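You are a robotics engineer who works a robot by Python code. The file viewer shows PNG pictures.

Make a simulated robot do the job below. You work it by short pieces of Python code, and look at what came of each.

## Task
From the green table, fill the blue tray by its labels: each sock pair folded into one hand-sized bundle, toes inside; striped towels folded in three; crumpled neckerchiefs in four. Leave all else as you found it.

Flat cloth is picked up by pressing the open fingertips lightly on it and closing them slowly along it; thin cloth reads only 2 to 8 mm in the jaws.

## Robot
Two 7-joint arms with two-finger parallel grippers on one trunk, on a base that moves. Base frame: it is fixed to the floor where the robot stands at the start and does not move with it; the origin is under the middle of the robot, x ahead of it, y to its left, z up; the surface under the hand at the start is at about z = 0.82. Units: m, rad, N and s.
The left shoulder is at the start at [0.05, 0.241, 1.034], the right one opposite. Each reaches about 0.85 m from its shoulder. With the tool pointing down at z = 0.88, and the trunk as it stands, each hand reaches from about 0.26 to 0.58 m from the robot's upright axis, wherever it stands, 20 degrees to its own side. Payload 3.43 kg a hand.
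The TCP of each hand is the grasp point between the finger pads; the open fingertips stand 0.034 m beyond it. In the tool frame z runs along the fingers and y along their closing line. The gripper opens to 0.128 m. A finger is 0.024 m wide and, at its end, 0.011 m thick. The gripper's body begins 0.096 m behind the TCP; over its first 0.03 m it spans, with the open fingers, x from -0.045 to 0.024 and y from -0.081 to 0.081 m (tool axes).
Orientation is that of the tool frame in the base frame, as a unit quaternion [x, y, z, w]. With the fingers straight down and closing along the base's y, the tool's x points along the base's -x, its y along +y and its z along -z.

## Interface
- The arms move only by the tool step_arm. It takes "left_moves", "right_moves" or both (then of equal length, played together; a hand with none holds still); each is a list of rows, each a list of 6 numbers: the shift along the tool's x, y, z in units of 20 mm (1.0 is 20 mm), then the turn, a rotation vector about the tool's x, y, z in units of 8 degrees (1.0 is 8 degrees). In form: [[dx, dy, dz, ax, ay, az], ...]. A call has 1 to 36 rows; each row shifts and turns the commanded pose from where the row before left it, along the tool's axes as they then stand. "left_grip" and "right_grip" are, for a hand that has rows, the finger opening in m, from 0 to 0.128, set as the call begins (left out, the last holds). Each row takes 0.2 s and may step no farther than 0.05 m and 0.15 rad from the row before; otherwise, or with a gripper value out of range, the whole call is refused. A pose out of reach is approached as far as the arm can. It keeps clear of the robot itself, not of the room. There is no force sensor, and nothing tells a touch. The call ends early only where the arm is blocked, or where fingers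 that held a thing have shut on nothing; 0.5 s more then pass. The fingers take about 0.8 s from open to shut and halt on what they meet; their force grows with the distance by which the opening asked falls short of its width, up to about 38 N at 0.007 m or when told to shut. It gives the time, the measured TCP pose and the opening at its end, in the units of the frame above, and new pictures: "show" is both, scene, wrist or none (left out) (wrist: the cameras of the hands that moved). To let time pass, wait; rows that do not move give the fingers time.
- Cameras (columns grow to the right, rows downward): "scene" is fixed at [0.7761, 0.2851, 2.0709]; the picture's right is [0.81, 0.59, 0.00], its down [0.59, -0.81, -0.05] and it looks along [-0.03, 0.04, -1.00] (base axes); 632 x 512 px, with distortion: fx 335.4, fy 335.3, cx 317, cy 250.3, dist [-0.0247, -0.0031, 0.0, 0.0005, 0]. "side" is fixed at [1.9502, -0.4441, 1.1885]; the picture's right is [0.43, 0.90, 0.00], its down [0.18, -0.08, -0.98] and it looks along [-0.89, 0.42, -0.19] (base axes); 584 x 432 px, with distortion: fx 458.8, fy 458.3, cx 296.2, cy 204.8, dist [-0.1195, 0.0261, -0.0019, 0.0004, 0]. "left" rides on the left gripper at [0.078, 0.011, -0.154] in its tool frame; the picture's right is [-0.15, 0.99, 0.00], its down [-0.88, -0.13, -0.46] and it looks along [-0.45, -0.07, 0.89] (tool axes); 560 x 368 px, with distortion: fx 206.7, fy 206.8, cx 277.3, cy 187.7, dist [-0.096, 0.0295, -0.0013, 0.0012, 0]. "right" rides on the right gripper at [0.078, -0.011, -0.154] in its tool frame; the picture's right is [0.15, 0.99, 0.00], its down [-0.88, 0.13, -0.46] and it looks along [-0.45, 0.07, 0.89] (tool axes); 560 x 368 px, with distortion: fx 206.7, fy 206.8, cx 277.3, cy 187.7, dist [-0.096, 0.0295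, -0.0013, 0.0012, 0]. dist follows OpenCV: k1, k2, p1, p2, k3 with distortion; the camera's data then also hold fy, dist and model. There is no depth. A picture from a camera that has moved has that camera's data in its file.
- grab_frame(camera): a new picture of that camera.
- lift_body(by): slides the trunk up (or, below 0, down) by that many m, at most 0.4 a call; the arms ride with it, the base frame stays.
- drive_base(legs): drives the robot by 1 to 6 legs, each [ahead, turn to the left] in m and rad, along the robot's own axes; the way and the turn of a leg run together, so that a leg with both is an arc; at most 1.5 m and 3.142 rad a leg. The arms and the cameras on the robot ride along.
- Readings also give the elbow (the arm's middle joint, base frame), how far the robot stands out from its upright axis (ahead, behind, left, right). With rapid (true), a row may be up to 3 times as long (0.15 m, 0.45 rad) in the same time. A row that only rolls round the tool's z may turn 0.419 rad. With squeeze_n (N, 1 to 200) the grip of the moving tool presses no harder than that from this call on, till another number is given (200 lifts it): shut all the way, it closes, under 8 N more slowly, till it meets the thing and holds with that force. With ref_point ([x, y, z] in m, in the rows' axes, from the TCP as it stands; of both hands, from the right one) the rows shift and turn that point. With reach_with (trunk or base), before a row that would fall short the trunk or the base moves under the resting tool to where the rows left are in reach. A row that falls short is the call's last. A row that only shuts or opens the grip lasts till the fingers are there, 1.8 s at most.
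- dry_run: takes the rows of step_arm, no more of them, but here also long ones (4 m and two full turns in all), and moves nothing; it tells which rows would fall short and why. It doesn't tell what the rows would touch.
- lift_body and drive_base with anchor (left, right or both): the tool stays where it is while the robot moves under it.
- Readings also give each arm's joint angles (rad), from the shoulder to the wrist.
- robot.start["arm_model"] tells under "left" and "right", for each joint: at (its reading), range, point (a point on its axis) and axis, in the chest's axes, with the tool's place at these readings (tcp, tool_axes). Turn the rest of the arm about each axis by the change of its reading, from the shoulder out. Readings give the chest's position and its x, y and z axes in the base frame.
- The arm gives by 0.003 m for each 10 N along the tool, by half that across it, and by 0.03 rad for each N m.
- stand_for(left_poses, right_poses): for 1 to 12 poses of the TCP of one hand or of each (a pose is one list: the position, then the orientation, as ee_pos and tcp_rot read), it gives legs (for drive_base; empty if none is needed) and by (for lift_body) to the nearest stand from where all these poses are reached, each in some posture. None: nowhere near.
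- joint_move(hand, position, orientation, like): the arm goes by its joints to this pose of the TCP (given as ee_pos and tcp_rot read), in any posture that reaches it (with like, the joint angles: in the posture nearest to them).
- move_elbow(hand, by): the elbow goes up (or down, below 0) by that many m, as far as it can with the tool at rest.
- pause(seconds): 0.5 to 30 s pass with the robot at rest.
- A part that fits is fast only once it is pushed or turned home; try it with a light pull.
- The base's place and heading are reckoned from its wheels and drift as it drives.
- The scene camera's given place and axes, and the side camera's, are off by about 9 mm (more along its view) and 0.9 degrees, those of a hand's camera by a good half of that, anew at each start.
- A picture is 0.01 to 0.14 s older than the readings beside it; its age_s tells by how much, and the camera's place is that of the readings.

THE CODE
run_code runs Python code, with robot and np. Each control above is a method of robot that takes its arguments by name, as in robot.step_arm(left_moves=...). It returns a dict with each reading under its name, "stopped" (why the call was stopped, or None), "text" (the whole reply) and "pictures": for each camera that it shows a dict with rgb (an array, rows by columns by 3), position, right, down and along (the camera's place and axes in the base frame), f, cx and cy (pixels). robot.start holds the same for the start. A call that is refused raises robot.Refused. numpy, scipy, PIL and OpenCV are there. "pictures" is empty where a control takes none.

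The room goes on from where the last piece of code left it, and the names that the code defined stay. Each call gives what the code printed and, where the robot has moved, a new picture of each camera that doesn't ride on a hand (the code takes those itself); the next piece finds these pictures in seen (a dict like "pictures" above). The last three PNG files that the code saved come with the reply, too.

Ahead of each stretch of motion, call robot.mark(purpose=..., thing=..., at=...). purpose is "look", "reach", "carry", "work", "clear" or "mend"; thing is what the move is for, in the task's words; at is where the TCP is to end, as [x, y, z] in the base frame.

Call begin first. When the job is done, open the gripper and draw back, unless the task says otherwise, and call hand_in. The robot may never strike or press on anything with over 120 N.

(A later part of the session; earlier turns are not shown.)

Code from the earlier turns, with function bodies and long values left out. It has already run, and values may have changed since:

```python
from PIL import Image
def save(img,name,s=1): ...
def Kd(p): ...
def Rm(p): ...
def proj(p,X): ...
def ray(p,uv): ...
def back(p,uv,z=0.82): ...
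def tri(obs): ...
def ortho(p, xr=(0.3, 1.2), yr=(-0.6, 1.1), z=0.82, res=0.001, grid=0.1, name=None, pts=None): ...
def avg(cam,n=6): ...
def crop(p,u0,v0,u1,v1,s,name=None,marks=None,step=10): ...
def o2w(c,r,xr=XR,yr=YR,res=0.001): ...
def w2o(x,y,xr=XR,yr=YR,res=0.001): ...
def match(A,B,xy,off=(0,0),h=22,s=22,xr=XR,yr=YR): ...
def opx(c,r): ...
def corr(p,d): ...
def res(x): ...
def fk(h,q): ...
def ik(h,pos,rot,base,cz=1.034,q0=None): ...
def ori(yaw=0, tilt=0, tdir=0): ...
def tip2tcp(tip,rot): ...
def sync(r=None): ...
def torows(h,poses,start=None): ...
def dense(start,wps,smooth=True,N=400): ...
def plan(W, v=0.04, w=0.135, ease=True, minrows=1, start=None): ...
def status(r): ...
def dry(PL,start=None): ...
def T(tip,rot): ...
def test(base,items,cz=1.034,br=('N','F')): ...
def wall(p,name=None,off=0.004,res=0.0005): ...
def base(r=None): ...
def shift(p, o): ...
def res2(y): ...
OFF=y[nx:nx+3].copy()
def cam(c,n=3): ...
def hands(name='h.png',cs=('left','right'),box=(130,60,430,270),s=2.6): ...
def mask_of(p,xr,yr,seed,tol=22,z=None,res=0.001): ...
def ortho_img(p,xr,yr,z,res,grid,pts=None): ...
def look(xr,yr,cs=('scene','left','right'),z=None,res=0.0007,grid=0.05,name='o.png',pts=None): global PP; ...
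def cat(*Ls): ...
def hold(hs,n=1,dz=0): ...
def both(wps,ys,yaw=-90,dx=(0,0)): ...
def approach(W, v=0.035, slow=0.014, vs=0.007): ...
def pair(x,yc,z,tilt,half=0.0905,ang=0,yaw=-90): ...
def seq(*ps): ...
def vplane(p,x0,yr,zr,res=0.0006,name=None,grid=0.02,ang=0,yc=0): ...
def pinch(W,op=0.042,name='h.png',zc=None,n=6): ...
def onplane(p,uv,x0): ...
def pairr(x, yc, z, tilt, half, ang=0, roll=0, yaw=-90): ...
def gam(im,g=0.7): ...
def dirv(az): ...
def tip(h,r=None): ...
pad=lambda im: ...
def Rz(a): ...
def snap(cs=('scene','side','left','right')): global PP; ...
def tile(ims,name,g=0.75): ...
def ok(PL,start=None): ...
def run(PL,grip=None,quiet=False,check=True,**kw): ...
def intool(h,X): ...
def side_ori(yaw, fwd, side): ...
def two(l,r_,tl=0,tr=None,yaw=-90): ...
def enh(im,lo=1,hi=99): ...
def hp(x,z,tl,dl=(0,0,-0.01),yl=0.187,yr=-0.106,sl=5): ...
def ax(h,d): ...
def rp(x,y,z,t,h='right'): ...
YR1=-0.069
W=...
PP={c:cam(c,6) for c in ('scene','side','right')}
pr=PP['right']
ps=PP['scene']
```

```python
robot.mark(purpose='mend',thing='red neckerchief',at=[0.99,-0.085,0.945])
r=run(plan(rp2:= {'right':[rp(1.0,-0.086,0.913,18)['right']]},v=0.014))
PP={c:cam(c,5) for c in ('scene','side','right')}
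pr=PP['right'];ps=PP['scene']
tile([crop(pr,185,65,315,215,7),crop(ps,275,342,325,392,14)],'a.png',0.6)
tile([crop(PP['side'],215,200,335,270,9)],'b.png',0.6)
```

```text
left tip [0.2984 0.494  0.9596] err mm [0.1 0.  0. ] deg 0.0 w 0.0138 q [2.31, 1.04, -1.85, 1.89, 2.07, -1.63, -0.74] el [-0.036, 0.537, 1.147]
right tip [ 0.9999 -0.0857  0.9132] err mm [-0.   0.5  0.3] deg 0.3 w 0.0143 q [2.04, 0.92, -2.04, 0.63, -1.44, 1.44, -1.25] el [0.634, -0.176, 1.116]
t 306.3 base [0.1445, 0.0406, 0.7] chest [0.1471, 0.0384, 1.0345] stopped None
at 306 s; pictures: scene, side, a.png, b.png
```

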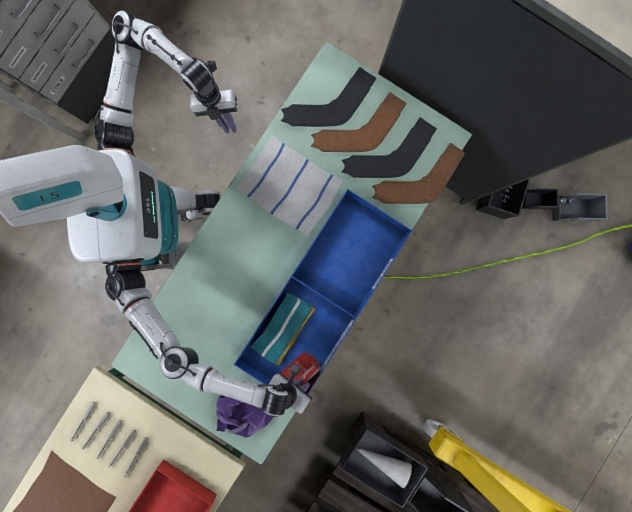

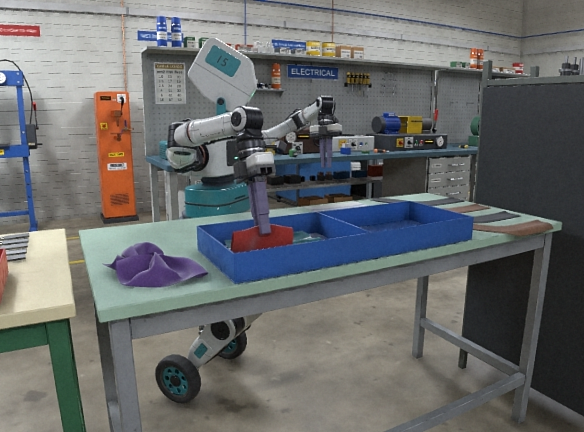

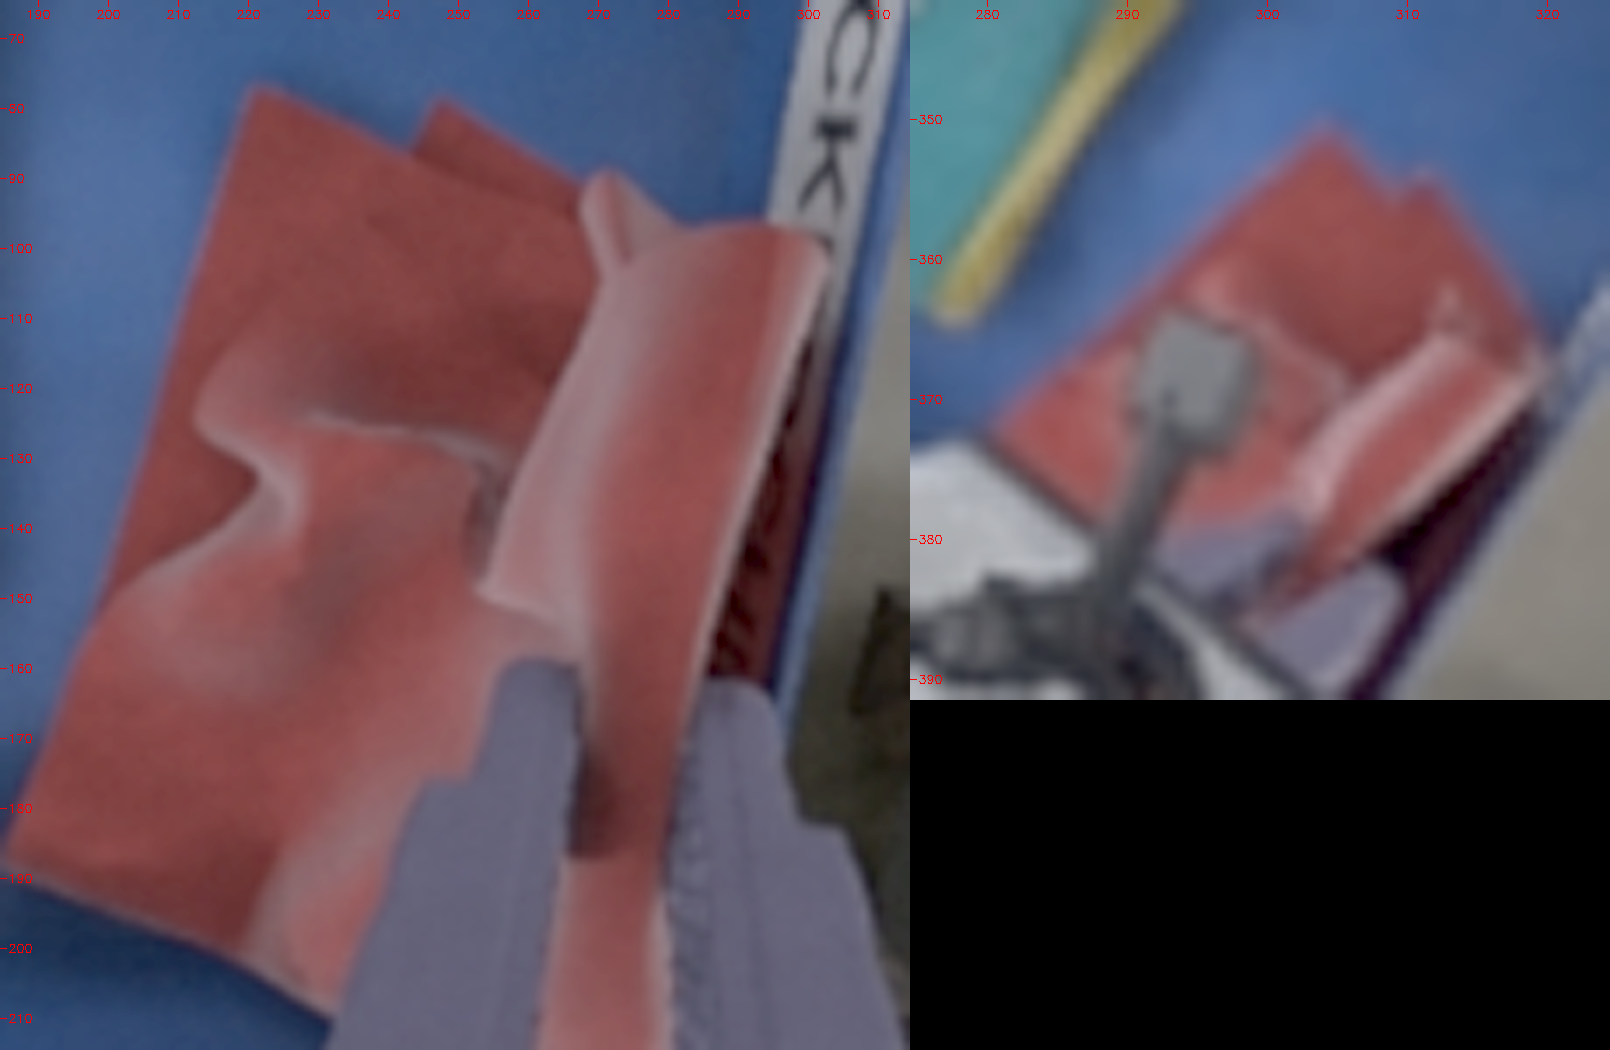

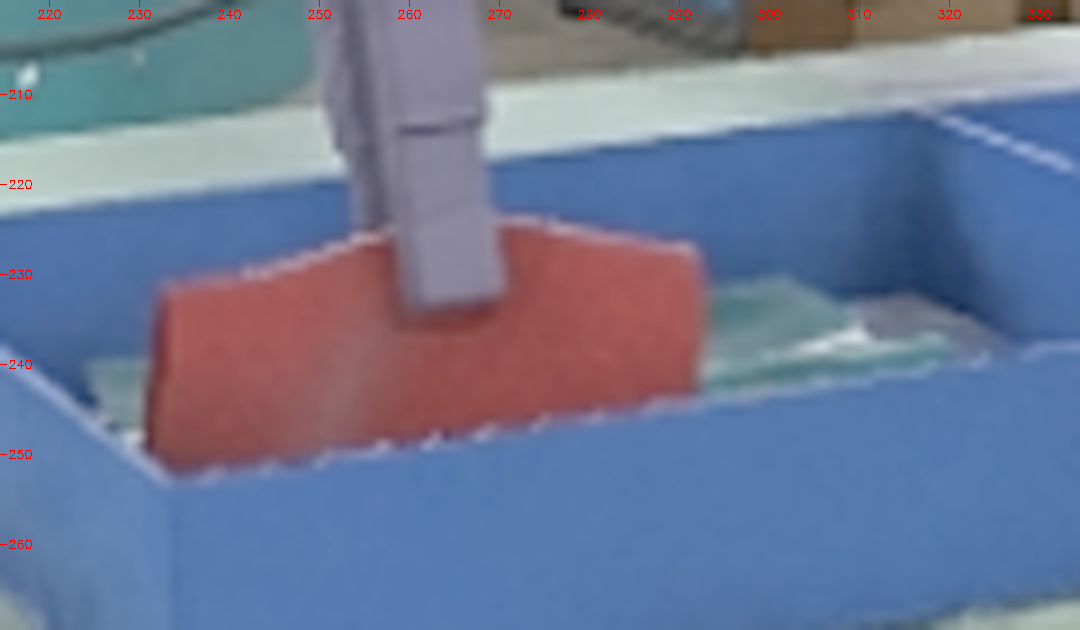

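```python
r=run(hold(['right'],3),grip={'right':0},squeeze_n=38)
PP={c:cam(c,3) for c in ('right',)}
im0=crop(PP['right'],185,65,315,215,6)
W=seq(rp(0.985,-0.08,0.935,16),rp(0.96,-0.072,0.965,13))
r=run(plan(W,v=0.012))
PP={c:cam(c,3) for c in ('scene','side','right')}
tile([im0,crop(PP['right'],185,65,315,215,6)],'a.png',0.6)
tile([crop(PP['side'],205,180,325,270,8)],'b.png',0.6)
```

```text
left tip [0.2984 0.494  0.9596] err mm [0.1 0.  0. ] deg 0.0 w 0.0138 q [2.31, 1.04, -1.85, 1.89, 2.07, -1.63, -0.74] el [-0.036, 0.537, 1.147]
right tip [ 1.0003 -0.0862  0.9135] err mm [ 0.3 -0.1  0.5] deg 0.2 w 0.0065 q [2.03, 0.92, -2.04, 0.63, -1.44, 1.44, -1.26] el [0.634, -0.176, 1.116]
t 311.9 base [0.1445, 0.0406, 0.7] chest [0.1471, 0.0383, 1.0345] stopped None
left tip [0.2985 0.494  0.9596] err mm [0.2 0.  0. ] deg 0.0 w 0.0138 q [2.31, 1.04, -1.85, 1.89, 2.07, -1.63, -0.74] el [-0.036, 0.537, 1.147]
right tip [ 0.9602 -0.0723  0.965 ] err mm [ 0.  -0.3 -0. ] deg 0.3 w 0.0065 q [2.17, 0.88, -2.1, 0.65, -1.39, 1.62, -1.23] el [0.626, -0.171, 1.145]
t 313.8 base [0.1445, 0.0406, 0.7] chest [0.1472, 0.0384, 1.0345] stopped None
at 314 s; pictures: scene, side, a.png, b.png
```

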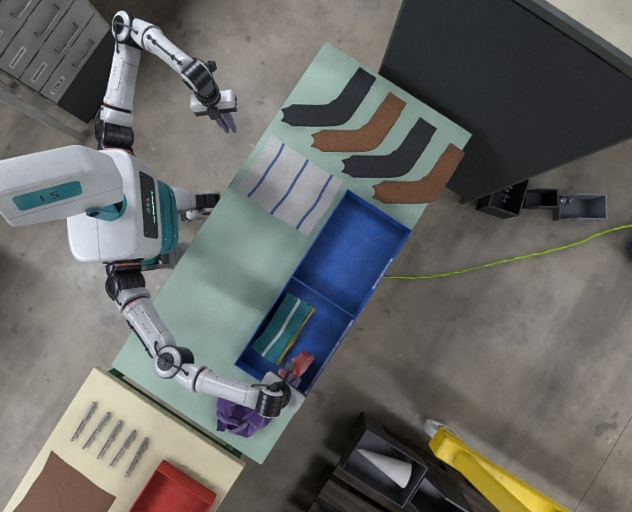

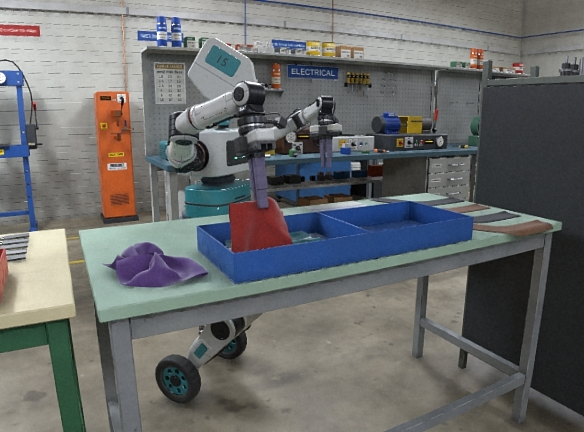

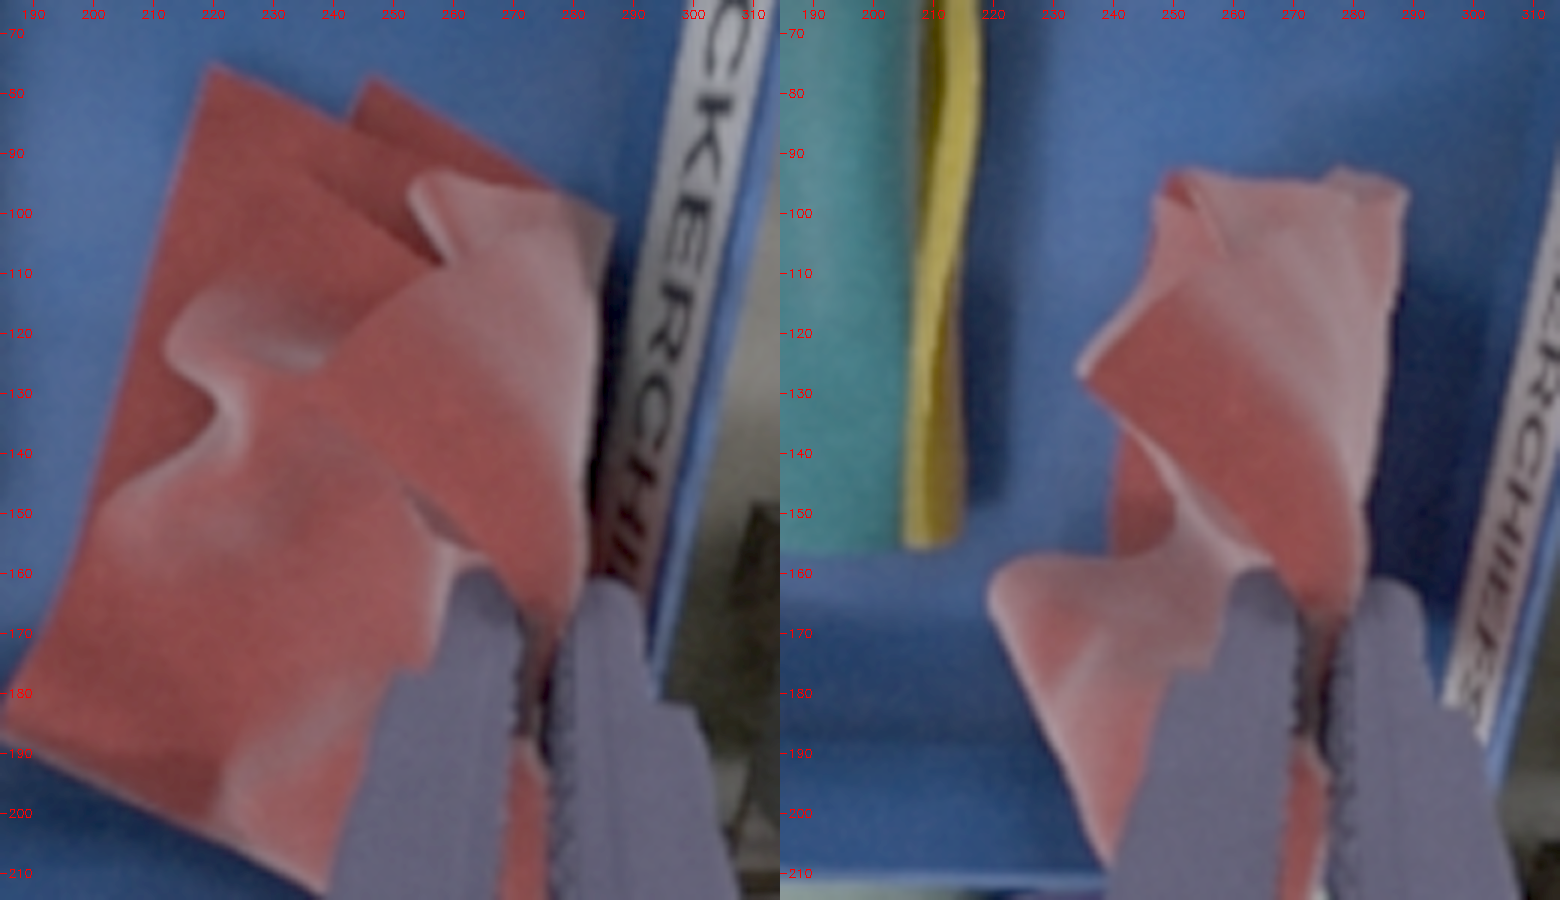

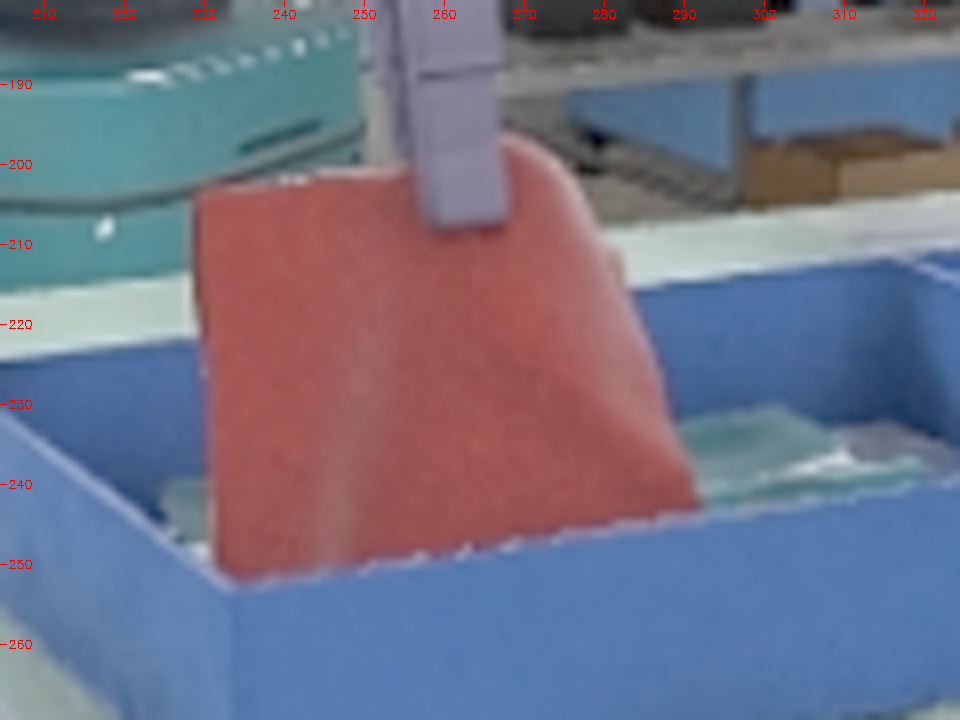

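```python
W=seq(rp(0.93,-0.07,0.992,10),rp(0.852,-0.069,0.997,3))
r=run(plan(W,v=0.014))
PP={c:cam(c,2) for c in ('scene','side','right')}
tile([crop(PP['right'],190,50,350,240,5),crop(PP['side'],205,150,305,260,7.5)],'a.png',0.6)
```

```text
left tip [0.2985 0.494  0.9595] err mm [ 0.2  0.  -0.1] deg 0.0 w 0.0138 q [2.31, 1.04, -1.85, 1.89, 2.07, -1.63, -0.74] el [-0.036, 0.537, 1.147]
right tip [ 0.852  -0.0694  0.9972] err mm [ 0.1 -0.5  0.2] deg 0.2 w 0.0065 q [2.37, 1.02, -2.07, 1.03, -1.36, 1.9, -0.98] el [0.606, -0.224, 1.154]
t 316.5 base [0.1445, 0.0406, 0.7] chest [0.1472, 0.0384, 1.0345] stopped None
at 318 s; pictures: scene, side, a.png
```

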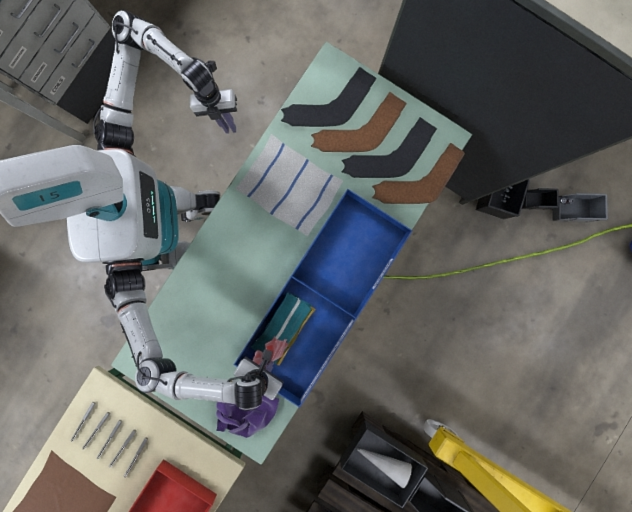

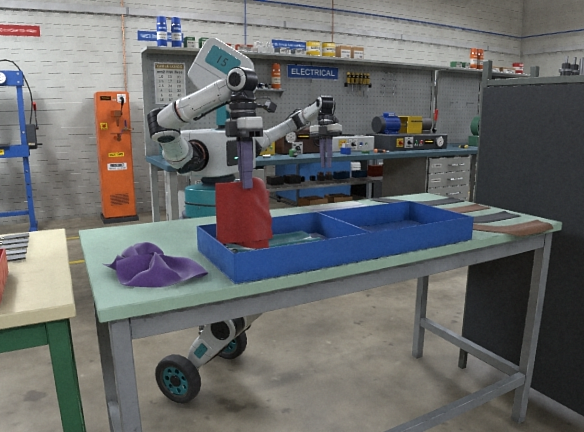

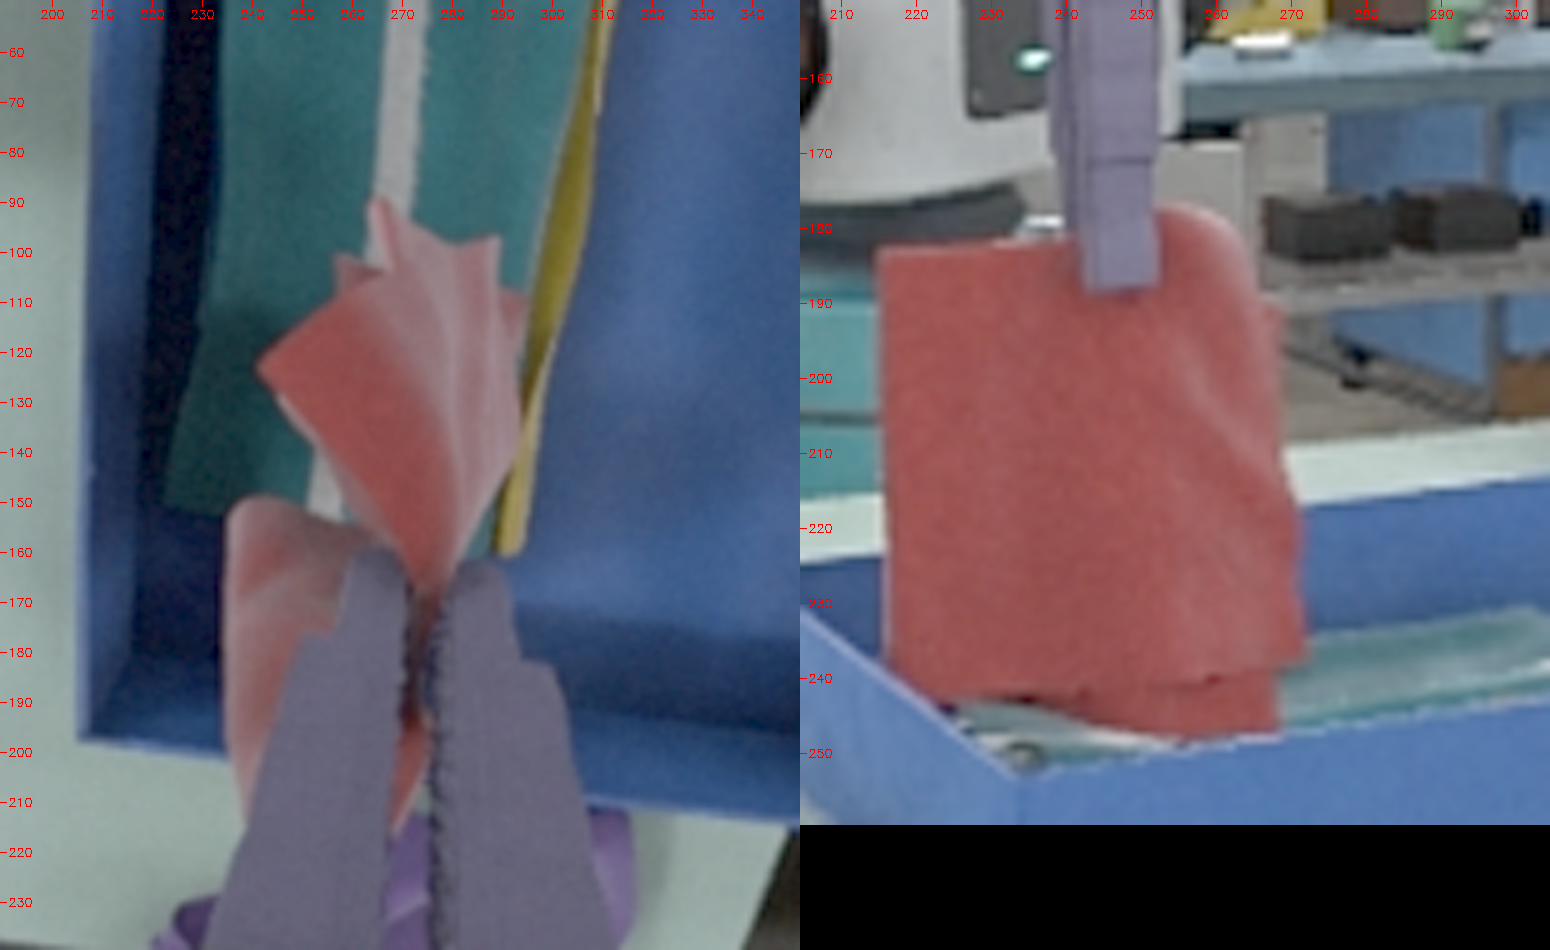

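```python
robot.mark(purpose='carry',thing='red neckerchief',at=[0.984,YR1+0.004,0.872])
W=seq(rp(0.862,YR1-0.001,0.985,3),rp(0.878,YR1-0.001,0.967,4),rp(0.903,YR1,0.941,5),rp(0.941,YR1+0.002,0.899,7),rp(0.973,YR1+0.003,0.861,10),rp(0.991,YR1+0.004,0.84,12))
r=run(plan(W,v=0.016,w=0.1))
im0=crop(cam('right',3),140,40,330,240,4)
robot.mark(purpose='clear',thing='red neckerchief',at=[0.98,-0.065,0.92])
r=run(hold(['right'],2),grip={'right':0.034},squeeze_n=200,quiet=True)
r=run(plan(seq(rp(0.993,YR1+0.004,0.86,12),rp(0.988,YR1+0.004,0.89,13)),v=0.014))
tile([im0,crop(cam('right',3),140,40,330,240,4)],'a.png',0.6)
look((0.72,1.08),(-0.22,0.25),cs=('scene','right'),res=0.0006,z=0.835)
```

```text
left tip [0.298  0.4941 0.9596] err mm [-0.3  0.1  0. ] deg 0.0 w 0.0138 q [2.31, 1.04, -1.85, 1.89, 2.07, -1.63, -0.74] el [-0.036, 0.537, 1.147]
right tip [ 0.9908 -0.0641  0.8415] err mm [-0.4  0.8  1.4] deg 0.4 w 0.0025 q [1.86, 0.86, -2.03, 0.54, -1.34, 1.41, -1.27] el [0.645, -0.15, 1.087]
t 321.1 base [0.1445, 0.0407, 0.7] chest [0.1467, 0.0384, 1.0345] stopped None
left tip [0.2984 0.4941 0.9596] err mm [0.1 0.1 0. ] deg 0.0 w 0.0138 q [2.31, 1.04, -1.85, 1.89, 2.07, -1.63, -0.74] el [-0.036, 0.537, 1.147]
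right tip [ 0.9878 -0.0649  0.8903] err mm [-0.1  0.3  0.4] deg 0.3 w 0.0335 q [1.95, 0.84, -2.03, 0.5, -1.37, 1.49, -1.29] el [0.641, -0.145, 1.107]
t 323.9 base [0.1445, 0.0407, 0.7] chest [0.1471, 0.0384, 1.0345] stopped None
at 324 s; pictures: scene, side, a.png, o.png
```

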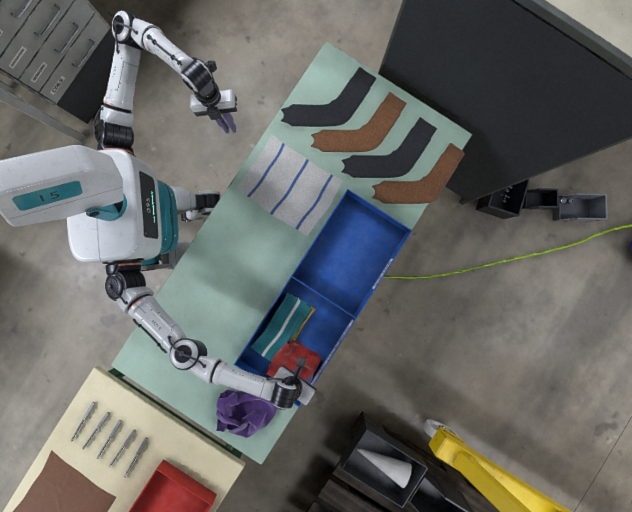

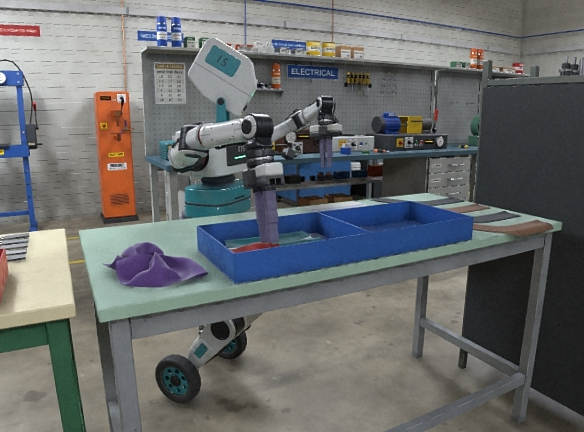

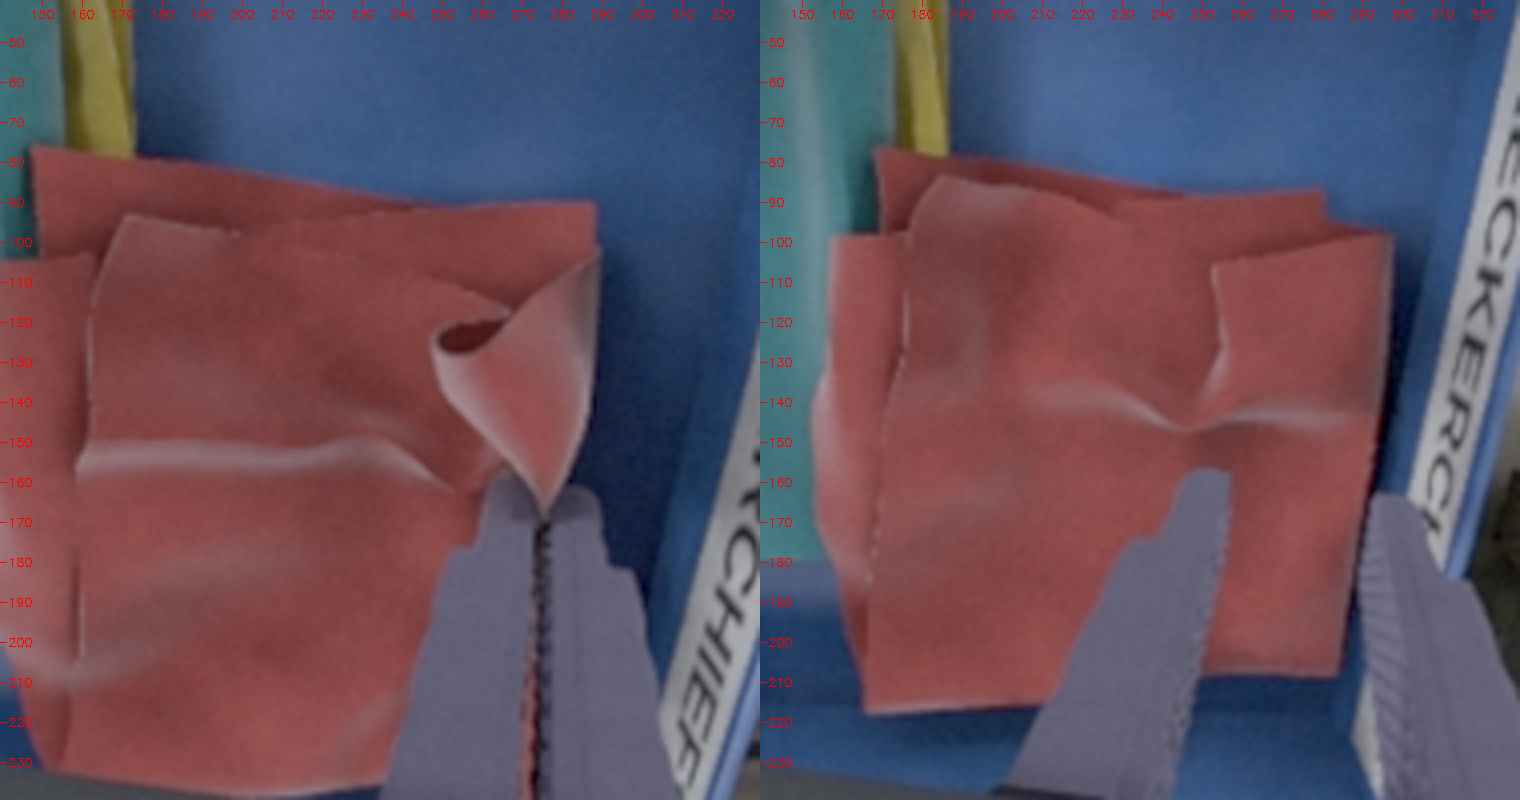

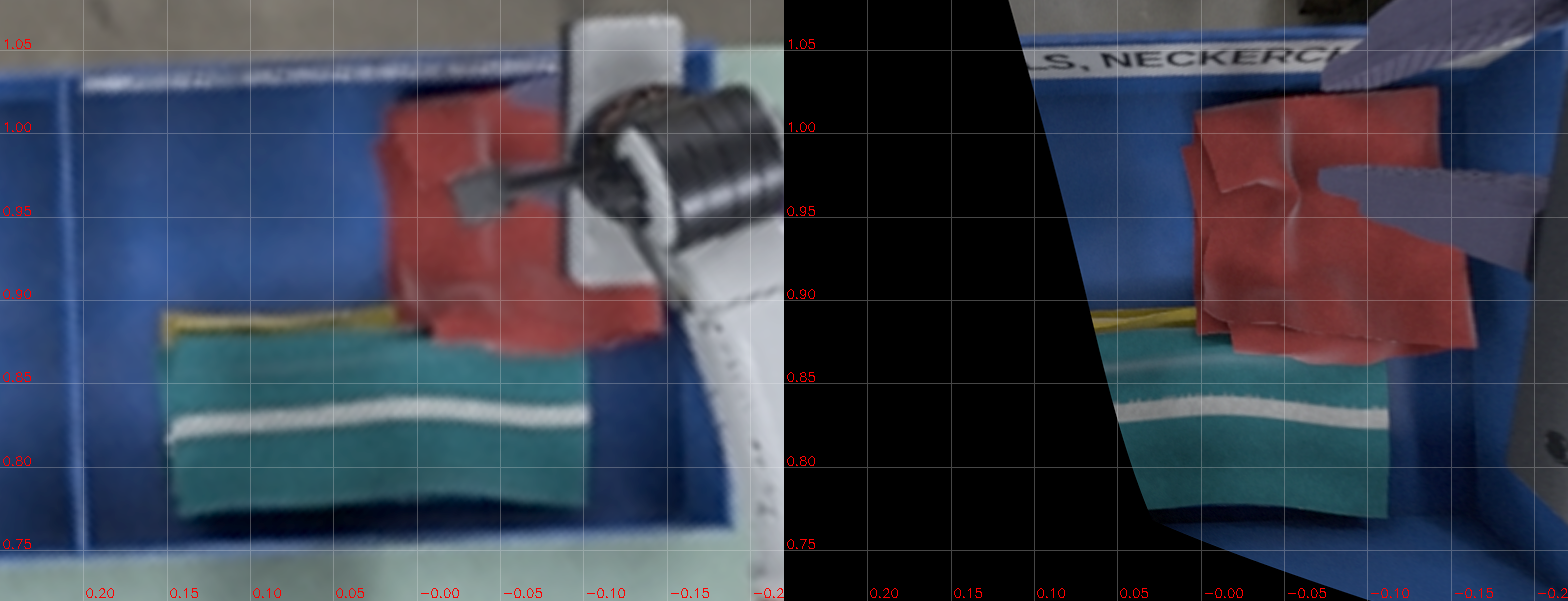

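```python
pr=cam('right',8)
im=crop(pr,145,65,310,225,7)
Image.fromarray(enh(im)).save('a.png')
for nm,uv in dict(bottom=(169,77),rin=(158,99),top=(185,84),flap=(253,106),fold=(297,98),inner=(280,87),crest=(166,217),cfar=(284,208)).items():
    print(nm,np.round(back(pr,[uv],0.84)[0],3))
```

```text
bottom [0.881 0.002 0.84 ]
rin [ 0.871 -0.019  0.84 ]
top [ 0.896 -0.002  0.84 ]
flap [ 0.965 -0.012  0.84 ]
fold [1.011 0.005 0.84 ]
inner [0.99  0.012 0.84 ]
crest [ 0.873 -0.16   0.84 ]
cfar [ 1.026 -0.138  0.84 ]
at 324 s; pictures: a.png
```

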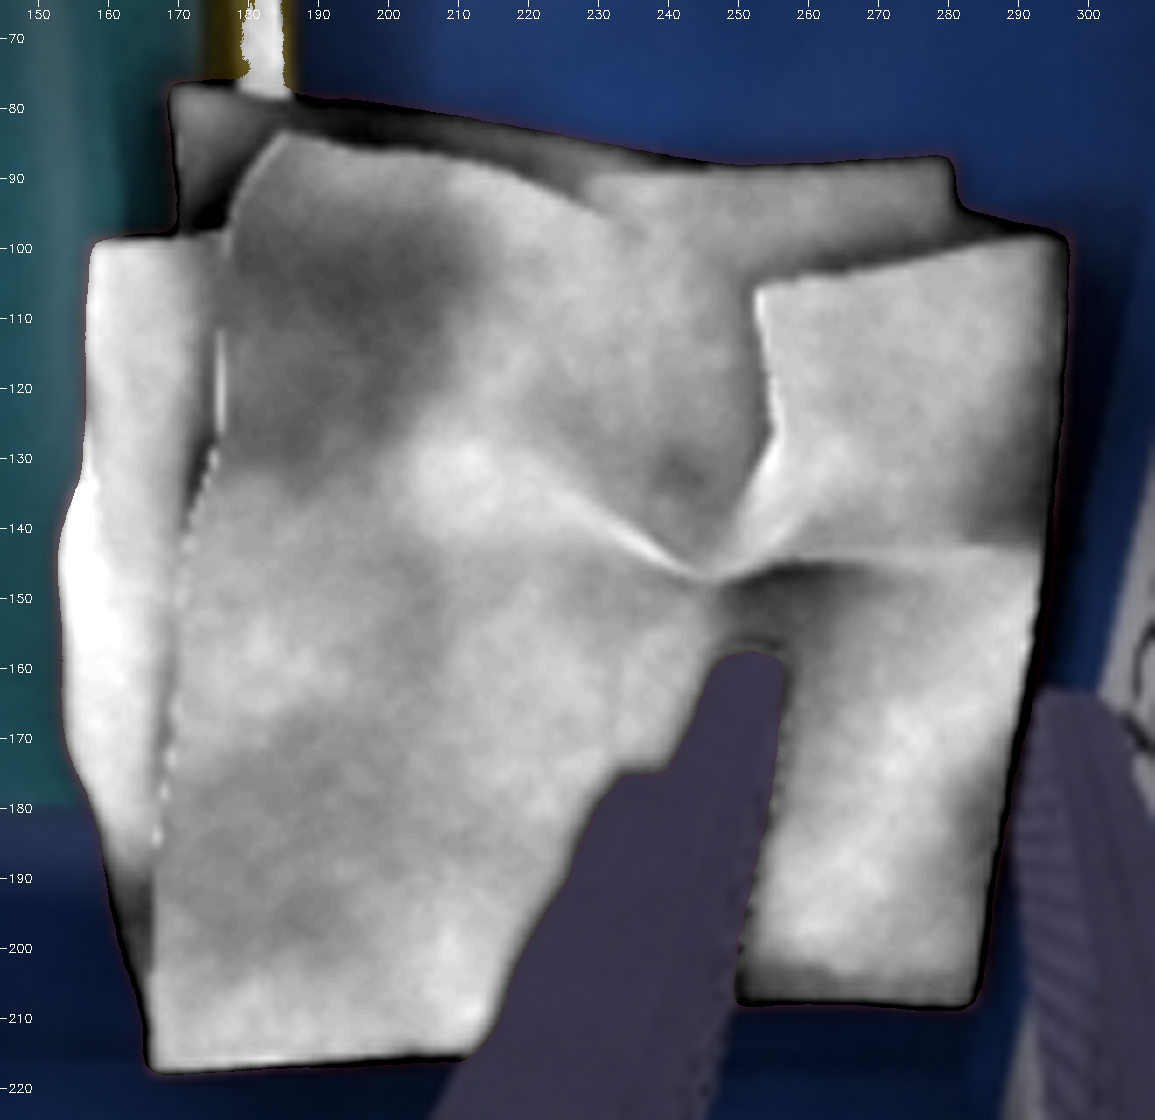

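```python
robot.mark(purpose='mend',thing='red neckerchief',at=[0.915,-0.022,0.87])
A=plan(seq(rp(0.957,-0.03,0.87,13),rp(0.952,-0.027,0.85,13)),v=0.016)
B=plan(seq(rp(0.951,-0.027,0.8315,13),rp(0.945,-0.026,0.8305,13),rp(0.925,-0.023,0.832,13),rp(0.918,-0.022,0.837,13),rp(0.917,-0.022,0.86,13),rp(0.93,-0.05,0.91,13)),v=0.008,start={'right':A['right'][-1]})
r=run(cat(A,B),grip={'right':0.0})
pr=cam('right',6)
im=crop(pr,170,65,345,225,6)
Image.fromarray(np.hstack([enh(im),gam(im)])).save('a.png')
```

```text
left tip [0.2984 0.494  0.9596] err mm [0.1 0.  0. ] deg 0.0 w 0.0138 q [2.31, 1.04, -1.84, 1.89, 2.07, -1.63, -0.74] el [-0.036, 0.537, 1.147]
right tip [ 0.9296 -0.0501  0.91  ] err mm [-0.3 -0.   0.1] deg 0.2 w 0.0 q [2.18, 1.03, -2.12, 1.03, -1.43, 1.53, -0.99] el [0.621, -0.214, 1.126]
t 329.1 base [0.1445, 0.0406, 0.7] chest [0.1471, 0.0383, 1.0343] stopped None
at 329 s; pictures: scene, side
```

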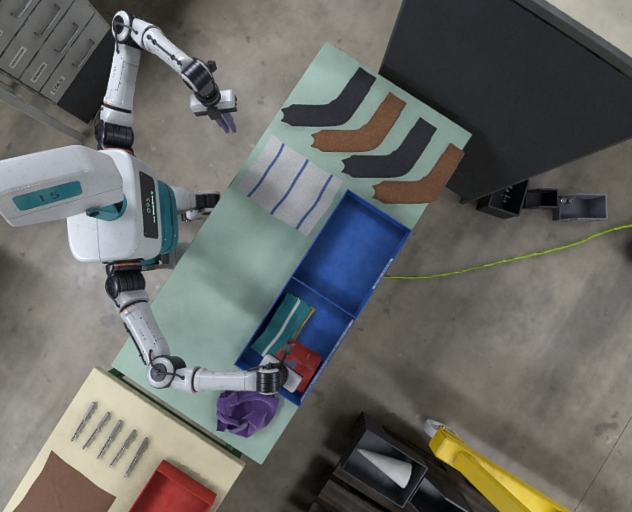

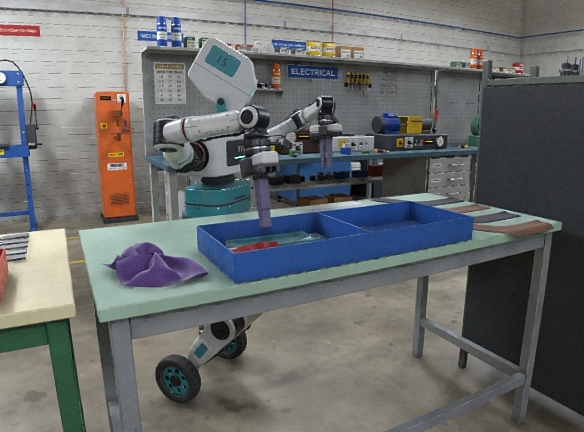

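View /tmp/a.png

```text
The path /tmp/a.png does not exist. Please provide a valid path.
```

```python
pr=cam('right',6)
im=crop(pr,180,65,345,225,4.5)
Image.fromarray(np.hstack([enh(im),gam(im)])).save('b.png')
look((0.72,1.08),(-0.22,0.25),cs=('scene','right'),res=0.0006,z=0.835)
```

```text
at 329 s; pictures: b.png, o.png
```

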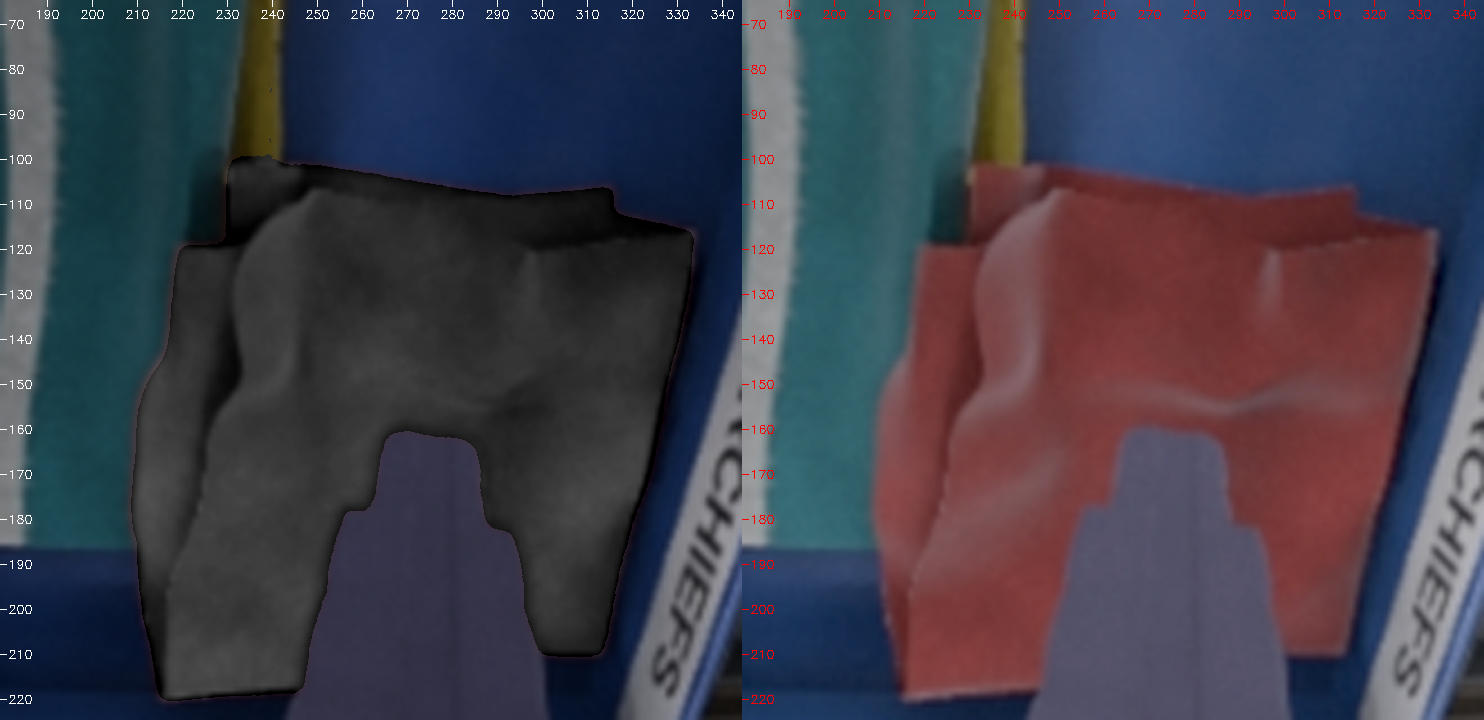

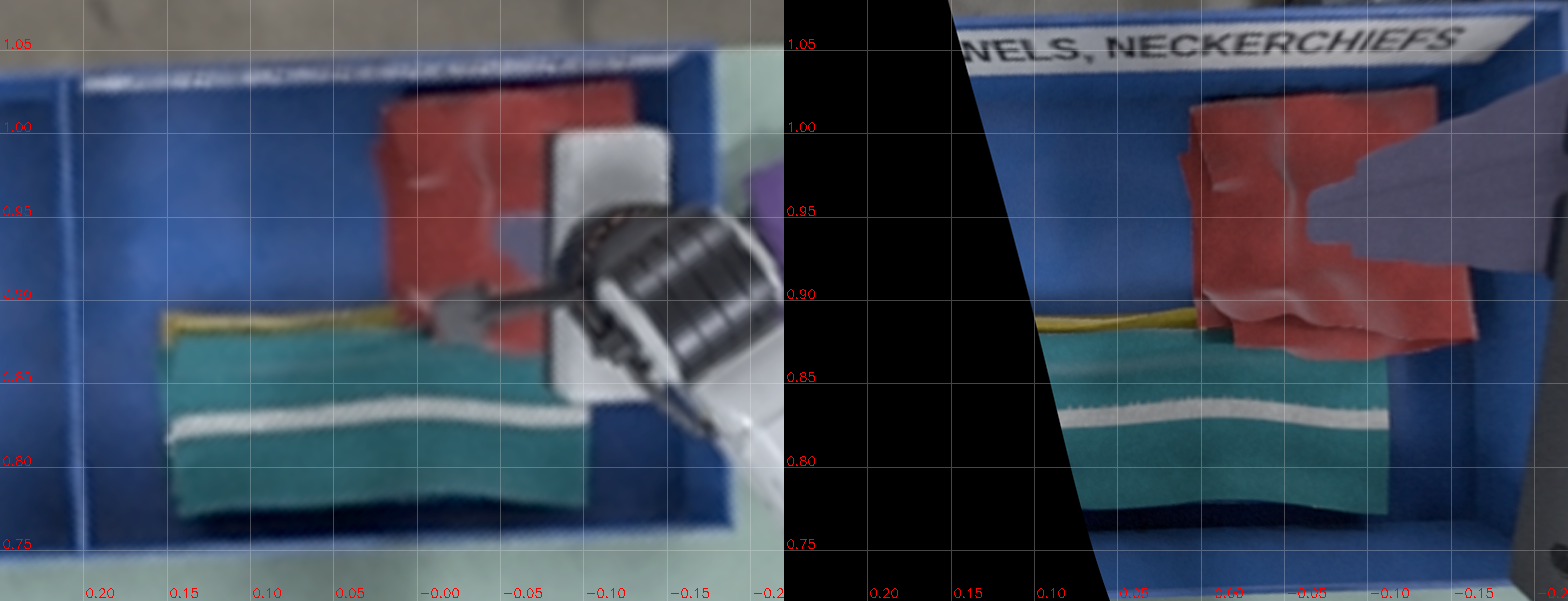

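```python
ps=cam('scene',8);pd=cam('side',8)
tile([crop(ps,205,378,290,448,10),crop(pd,95,230,215,300,7)],'a.png',0.55)
# odometry offset check with the hand camera
A=ortho(cam('right',4),(0.70,1.08),(-0.22,0.25),0.845,0.0006,0);B=ortho(ps,(0.70,1.08),(-0.22,0.25),0.845,0.0006,0)
print(OFF)
```

```text
[-0.00321142  0.00143586  0.00321142]
at 329 s; pictures: a.png
```

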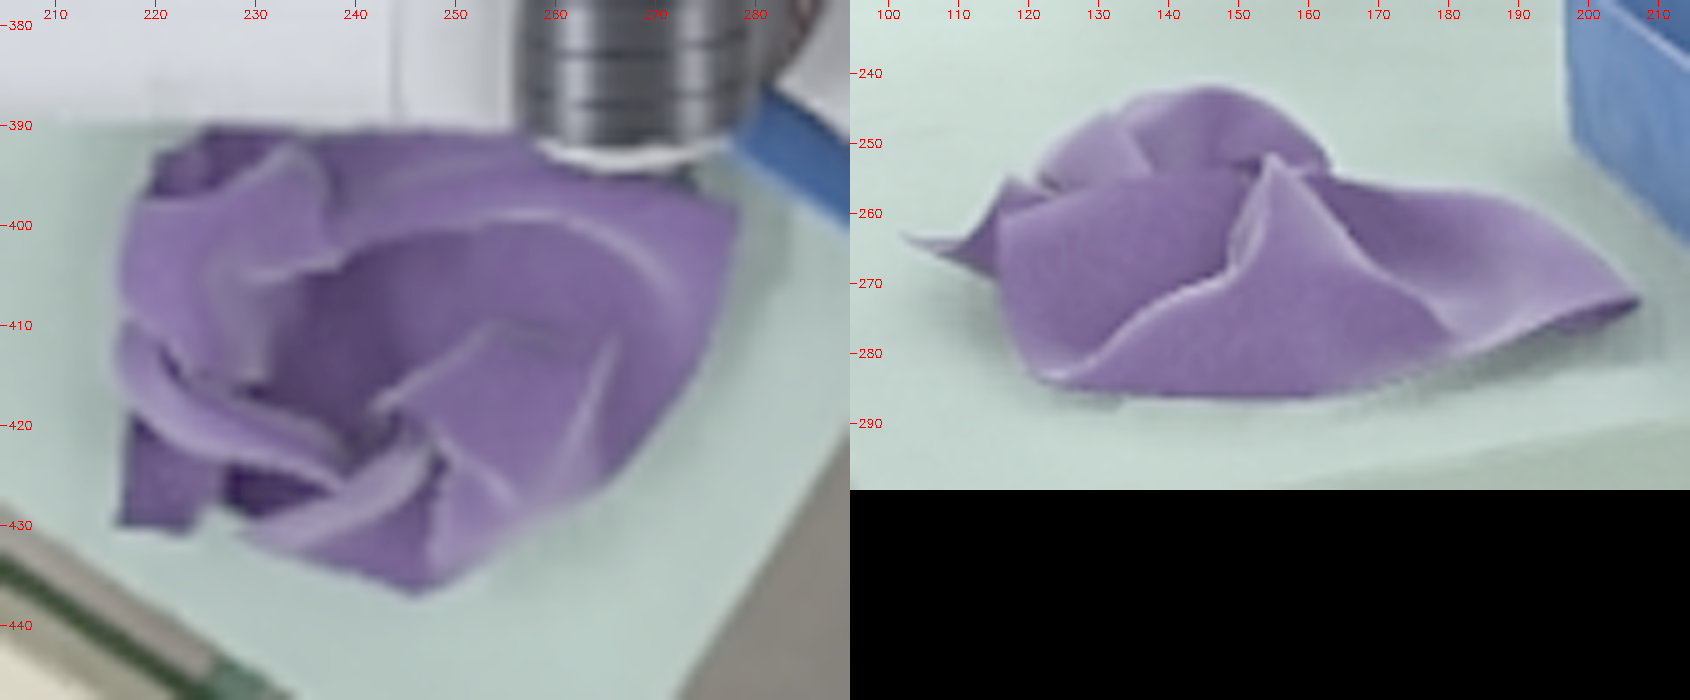

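```python
for nm,a,b in (('corner',(216,430),(101.5,263)),('c2',(223,431),(116,269)),('c2b',(223,431),(108,264)),('tipL',(278,398),(207.5,272.5)),('peak',(242,418),(154,251.5)),('top',(235,393),(147,242)),('low',(246,437),(121,283))):
    X,e=tri([(ps,a),(pd,b)]);print(nm,np.round(X,3),e)
Image.fromarray(ortho_img(ps,(0.70,1.10),(-0.56,-0.14),0.83,0.0005,0.05,None)).save('a.png')
tile([crop(pd,95,245,135,285,18),crop(ps,208,408,245,440,20)],'b.png',0.6)
```

```text
corner [ 0.851 -0.422  0.843] [array([-0.3,  0.4]), array([0.7, 0.3])]
c2 [ 0.877 -0.401  0.838] [array([ 1.9, -2. ]), array([-3.6, -1.5])]
c2b [ 0.874 -0.409  0.846] [array([-0.3,  0.4]), array([0.7, 0.3])]
tipL [ 0.972 -0.199  0.828] [array([-0.2,  0.1]), array([0.3, 0.1])]
peak [ 0.902 -0.31   0.874] [array([ 0.8, -0.7]), array([-1.4, -0.5])]
top [ 0.824 -0.288  0.864] [array([-5.6,  5.4]), array([10. ,  3.4])]
low [ 0.959 -0.389  0.826] [array([-0.4,  0.5]), array([0.9, 0.3])]
at 329 s; pictures: a.png, b.png
```

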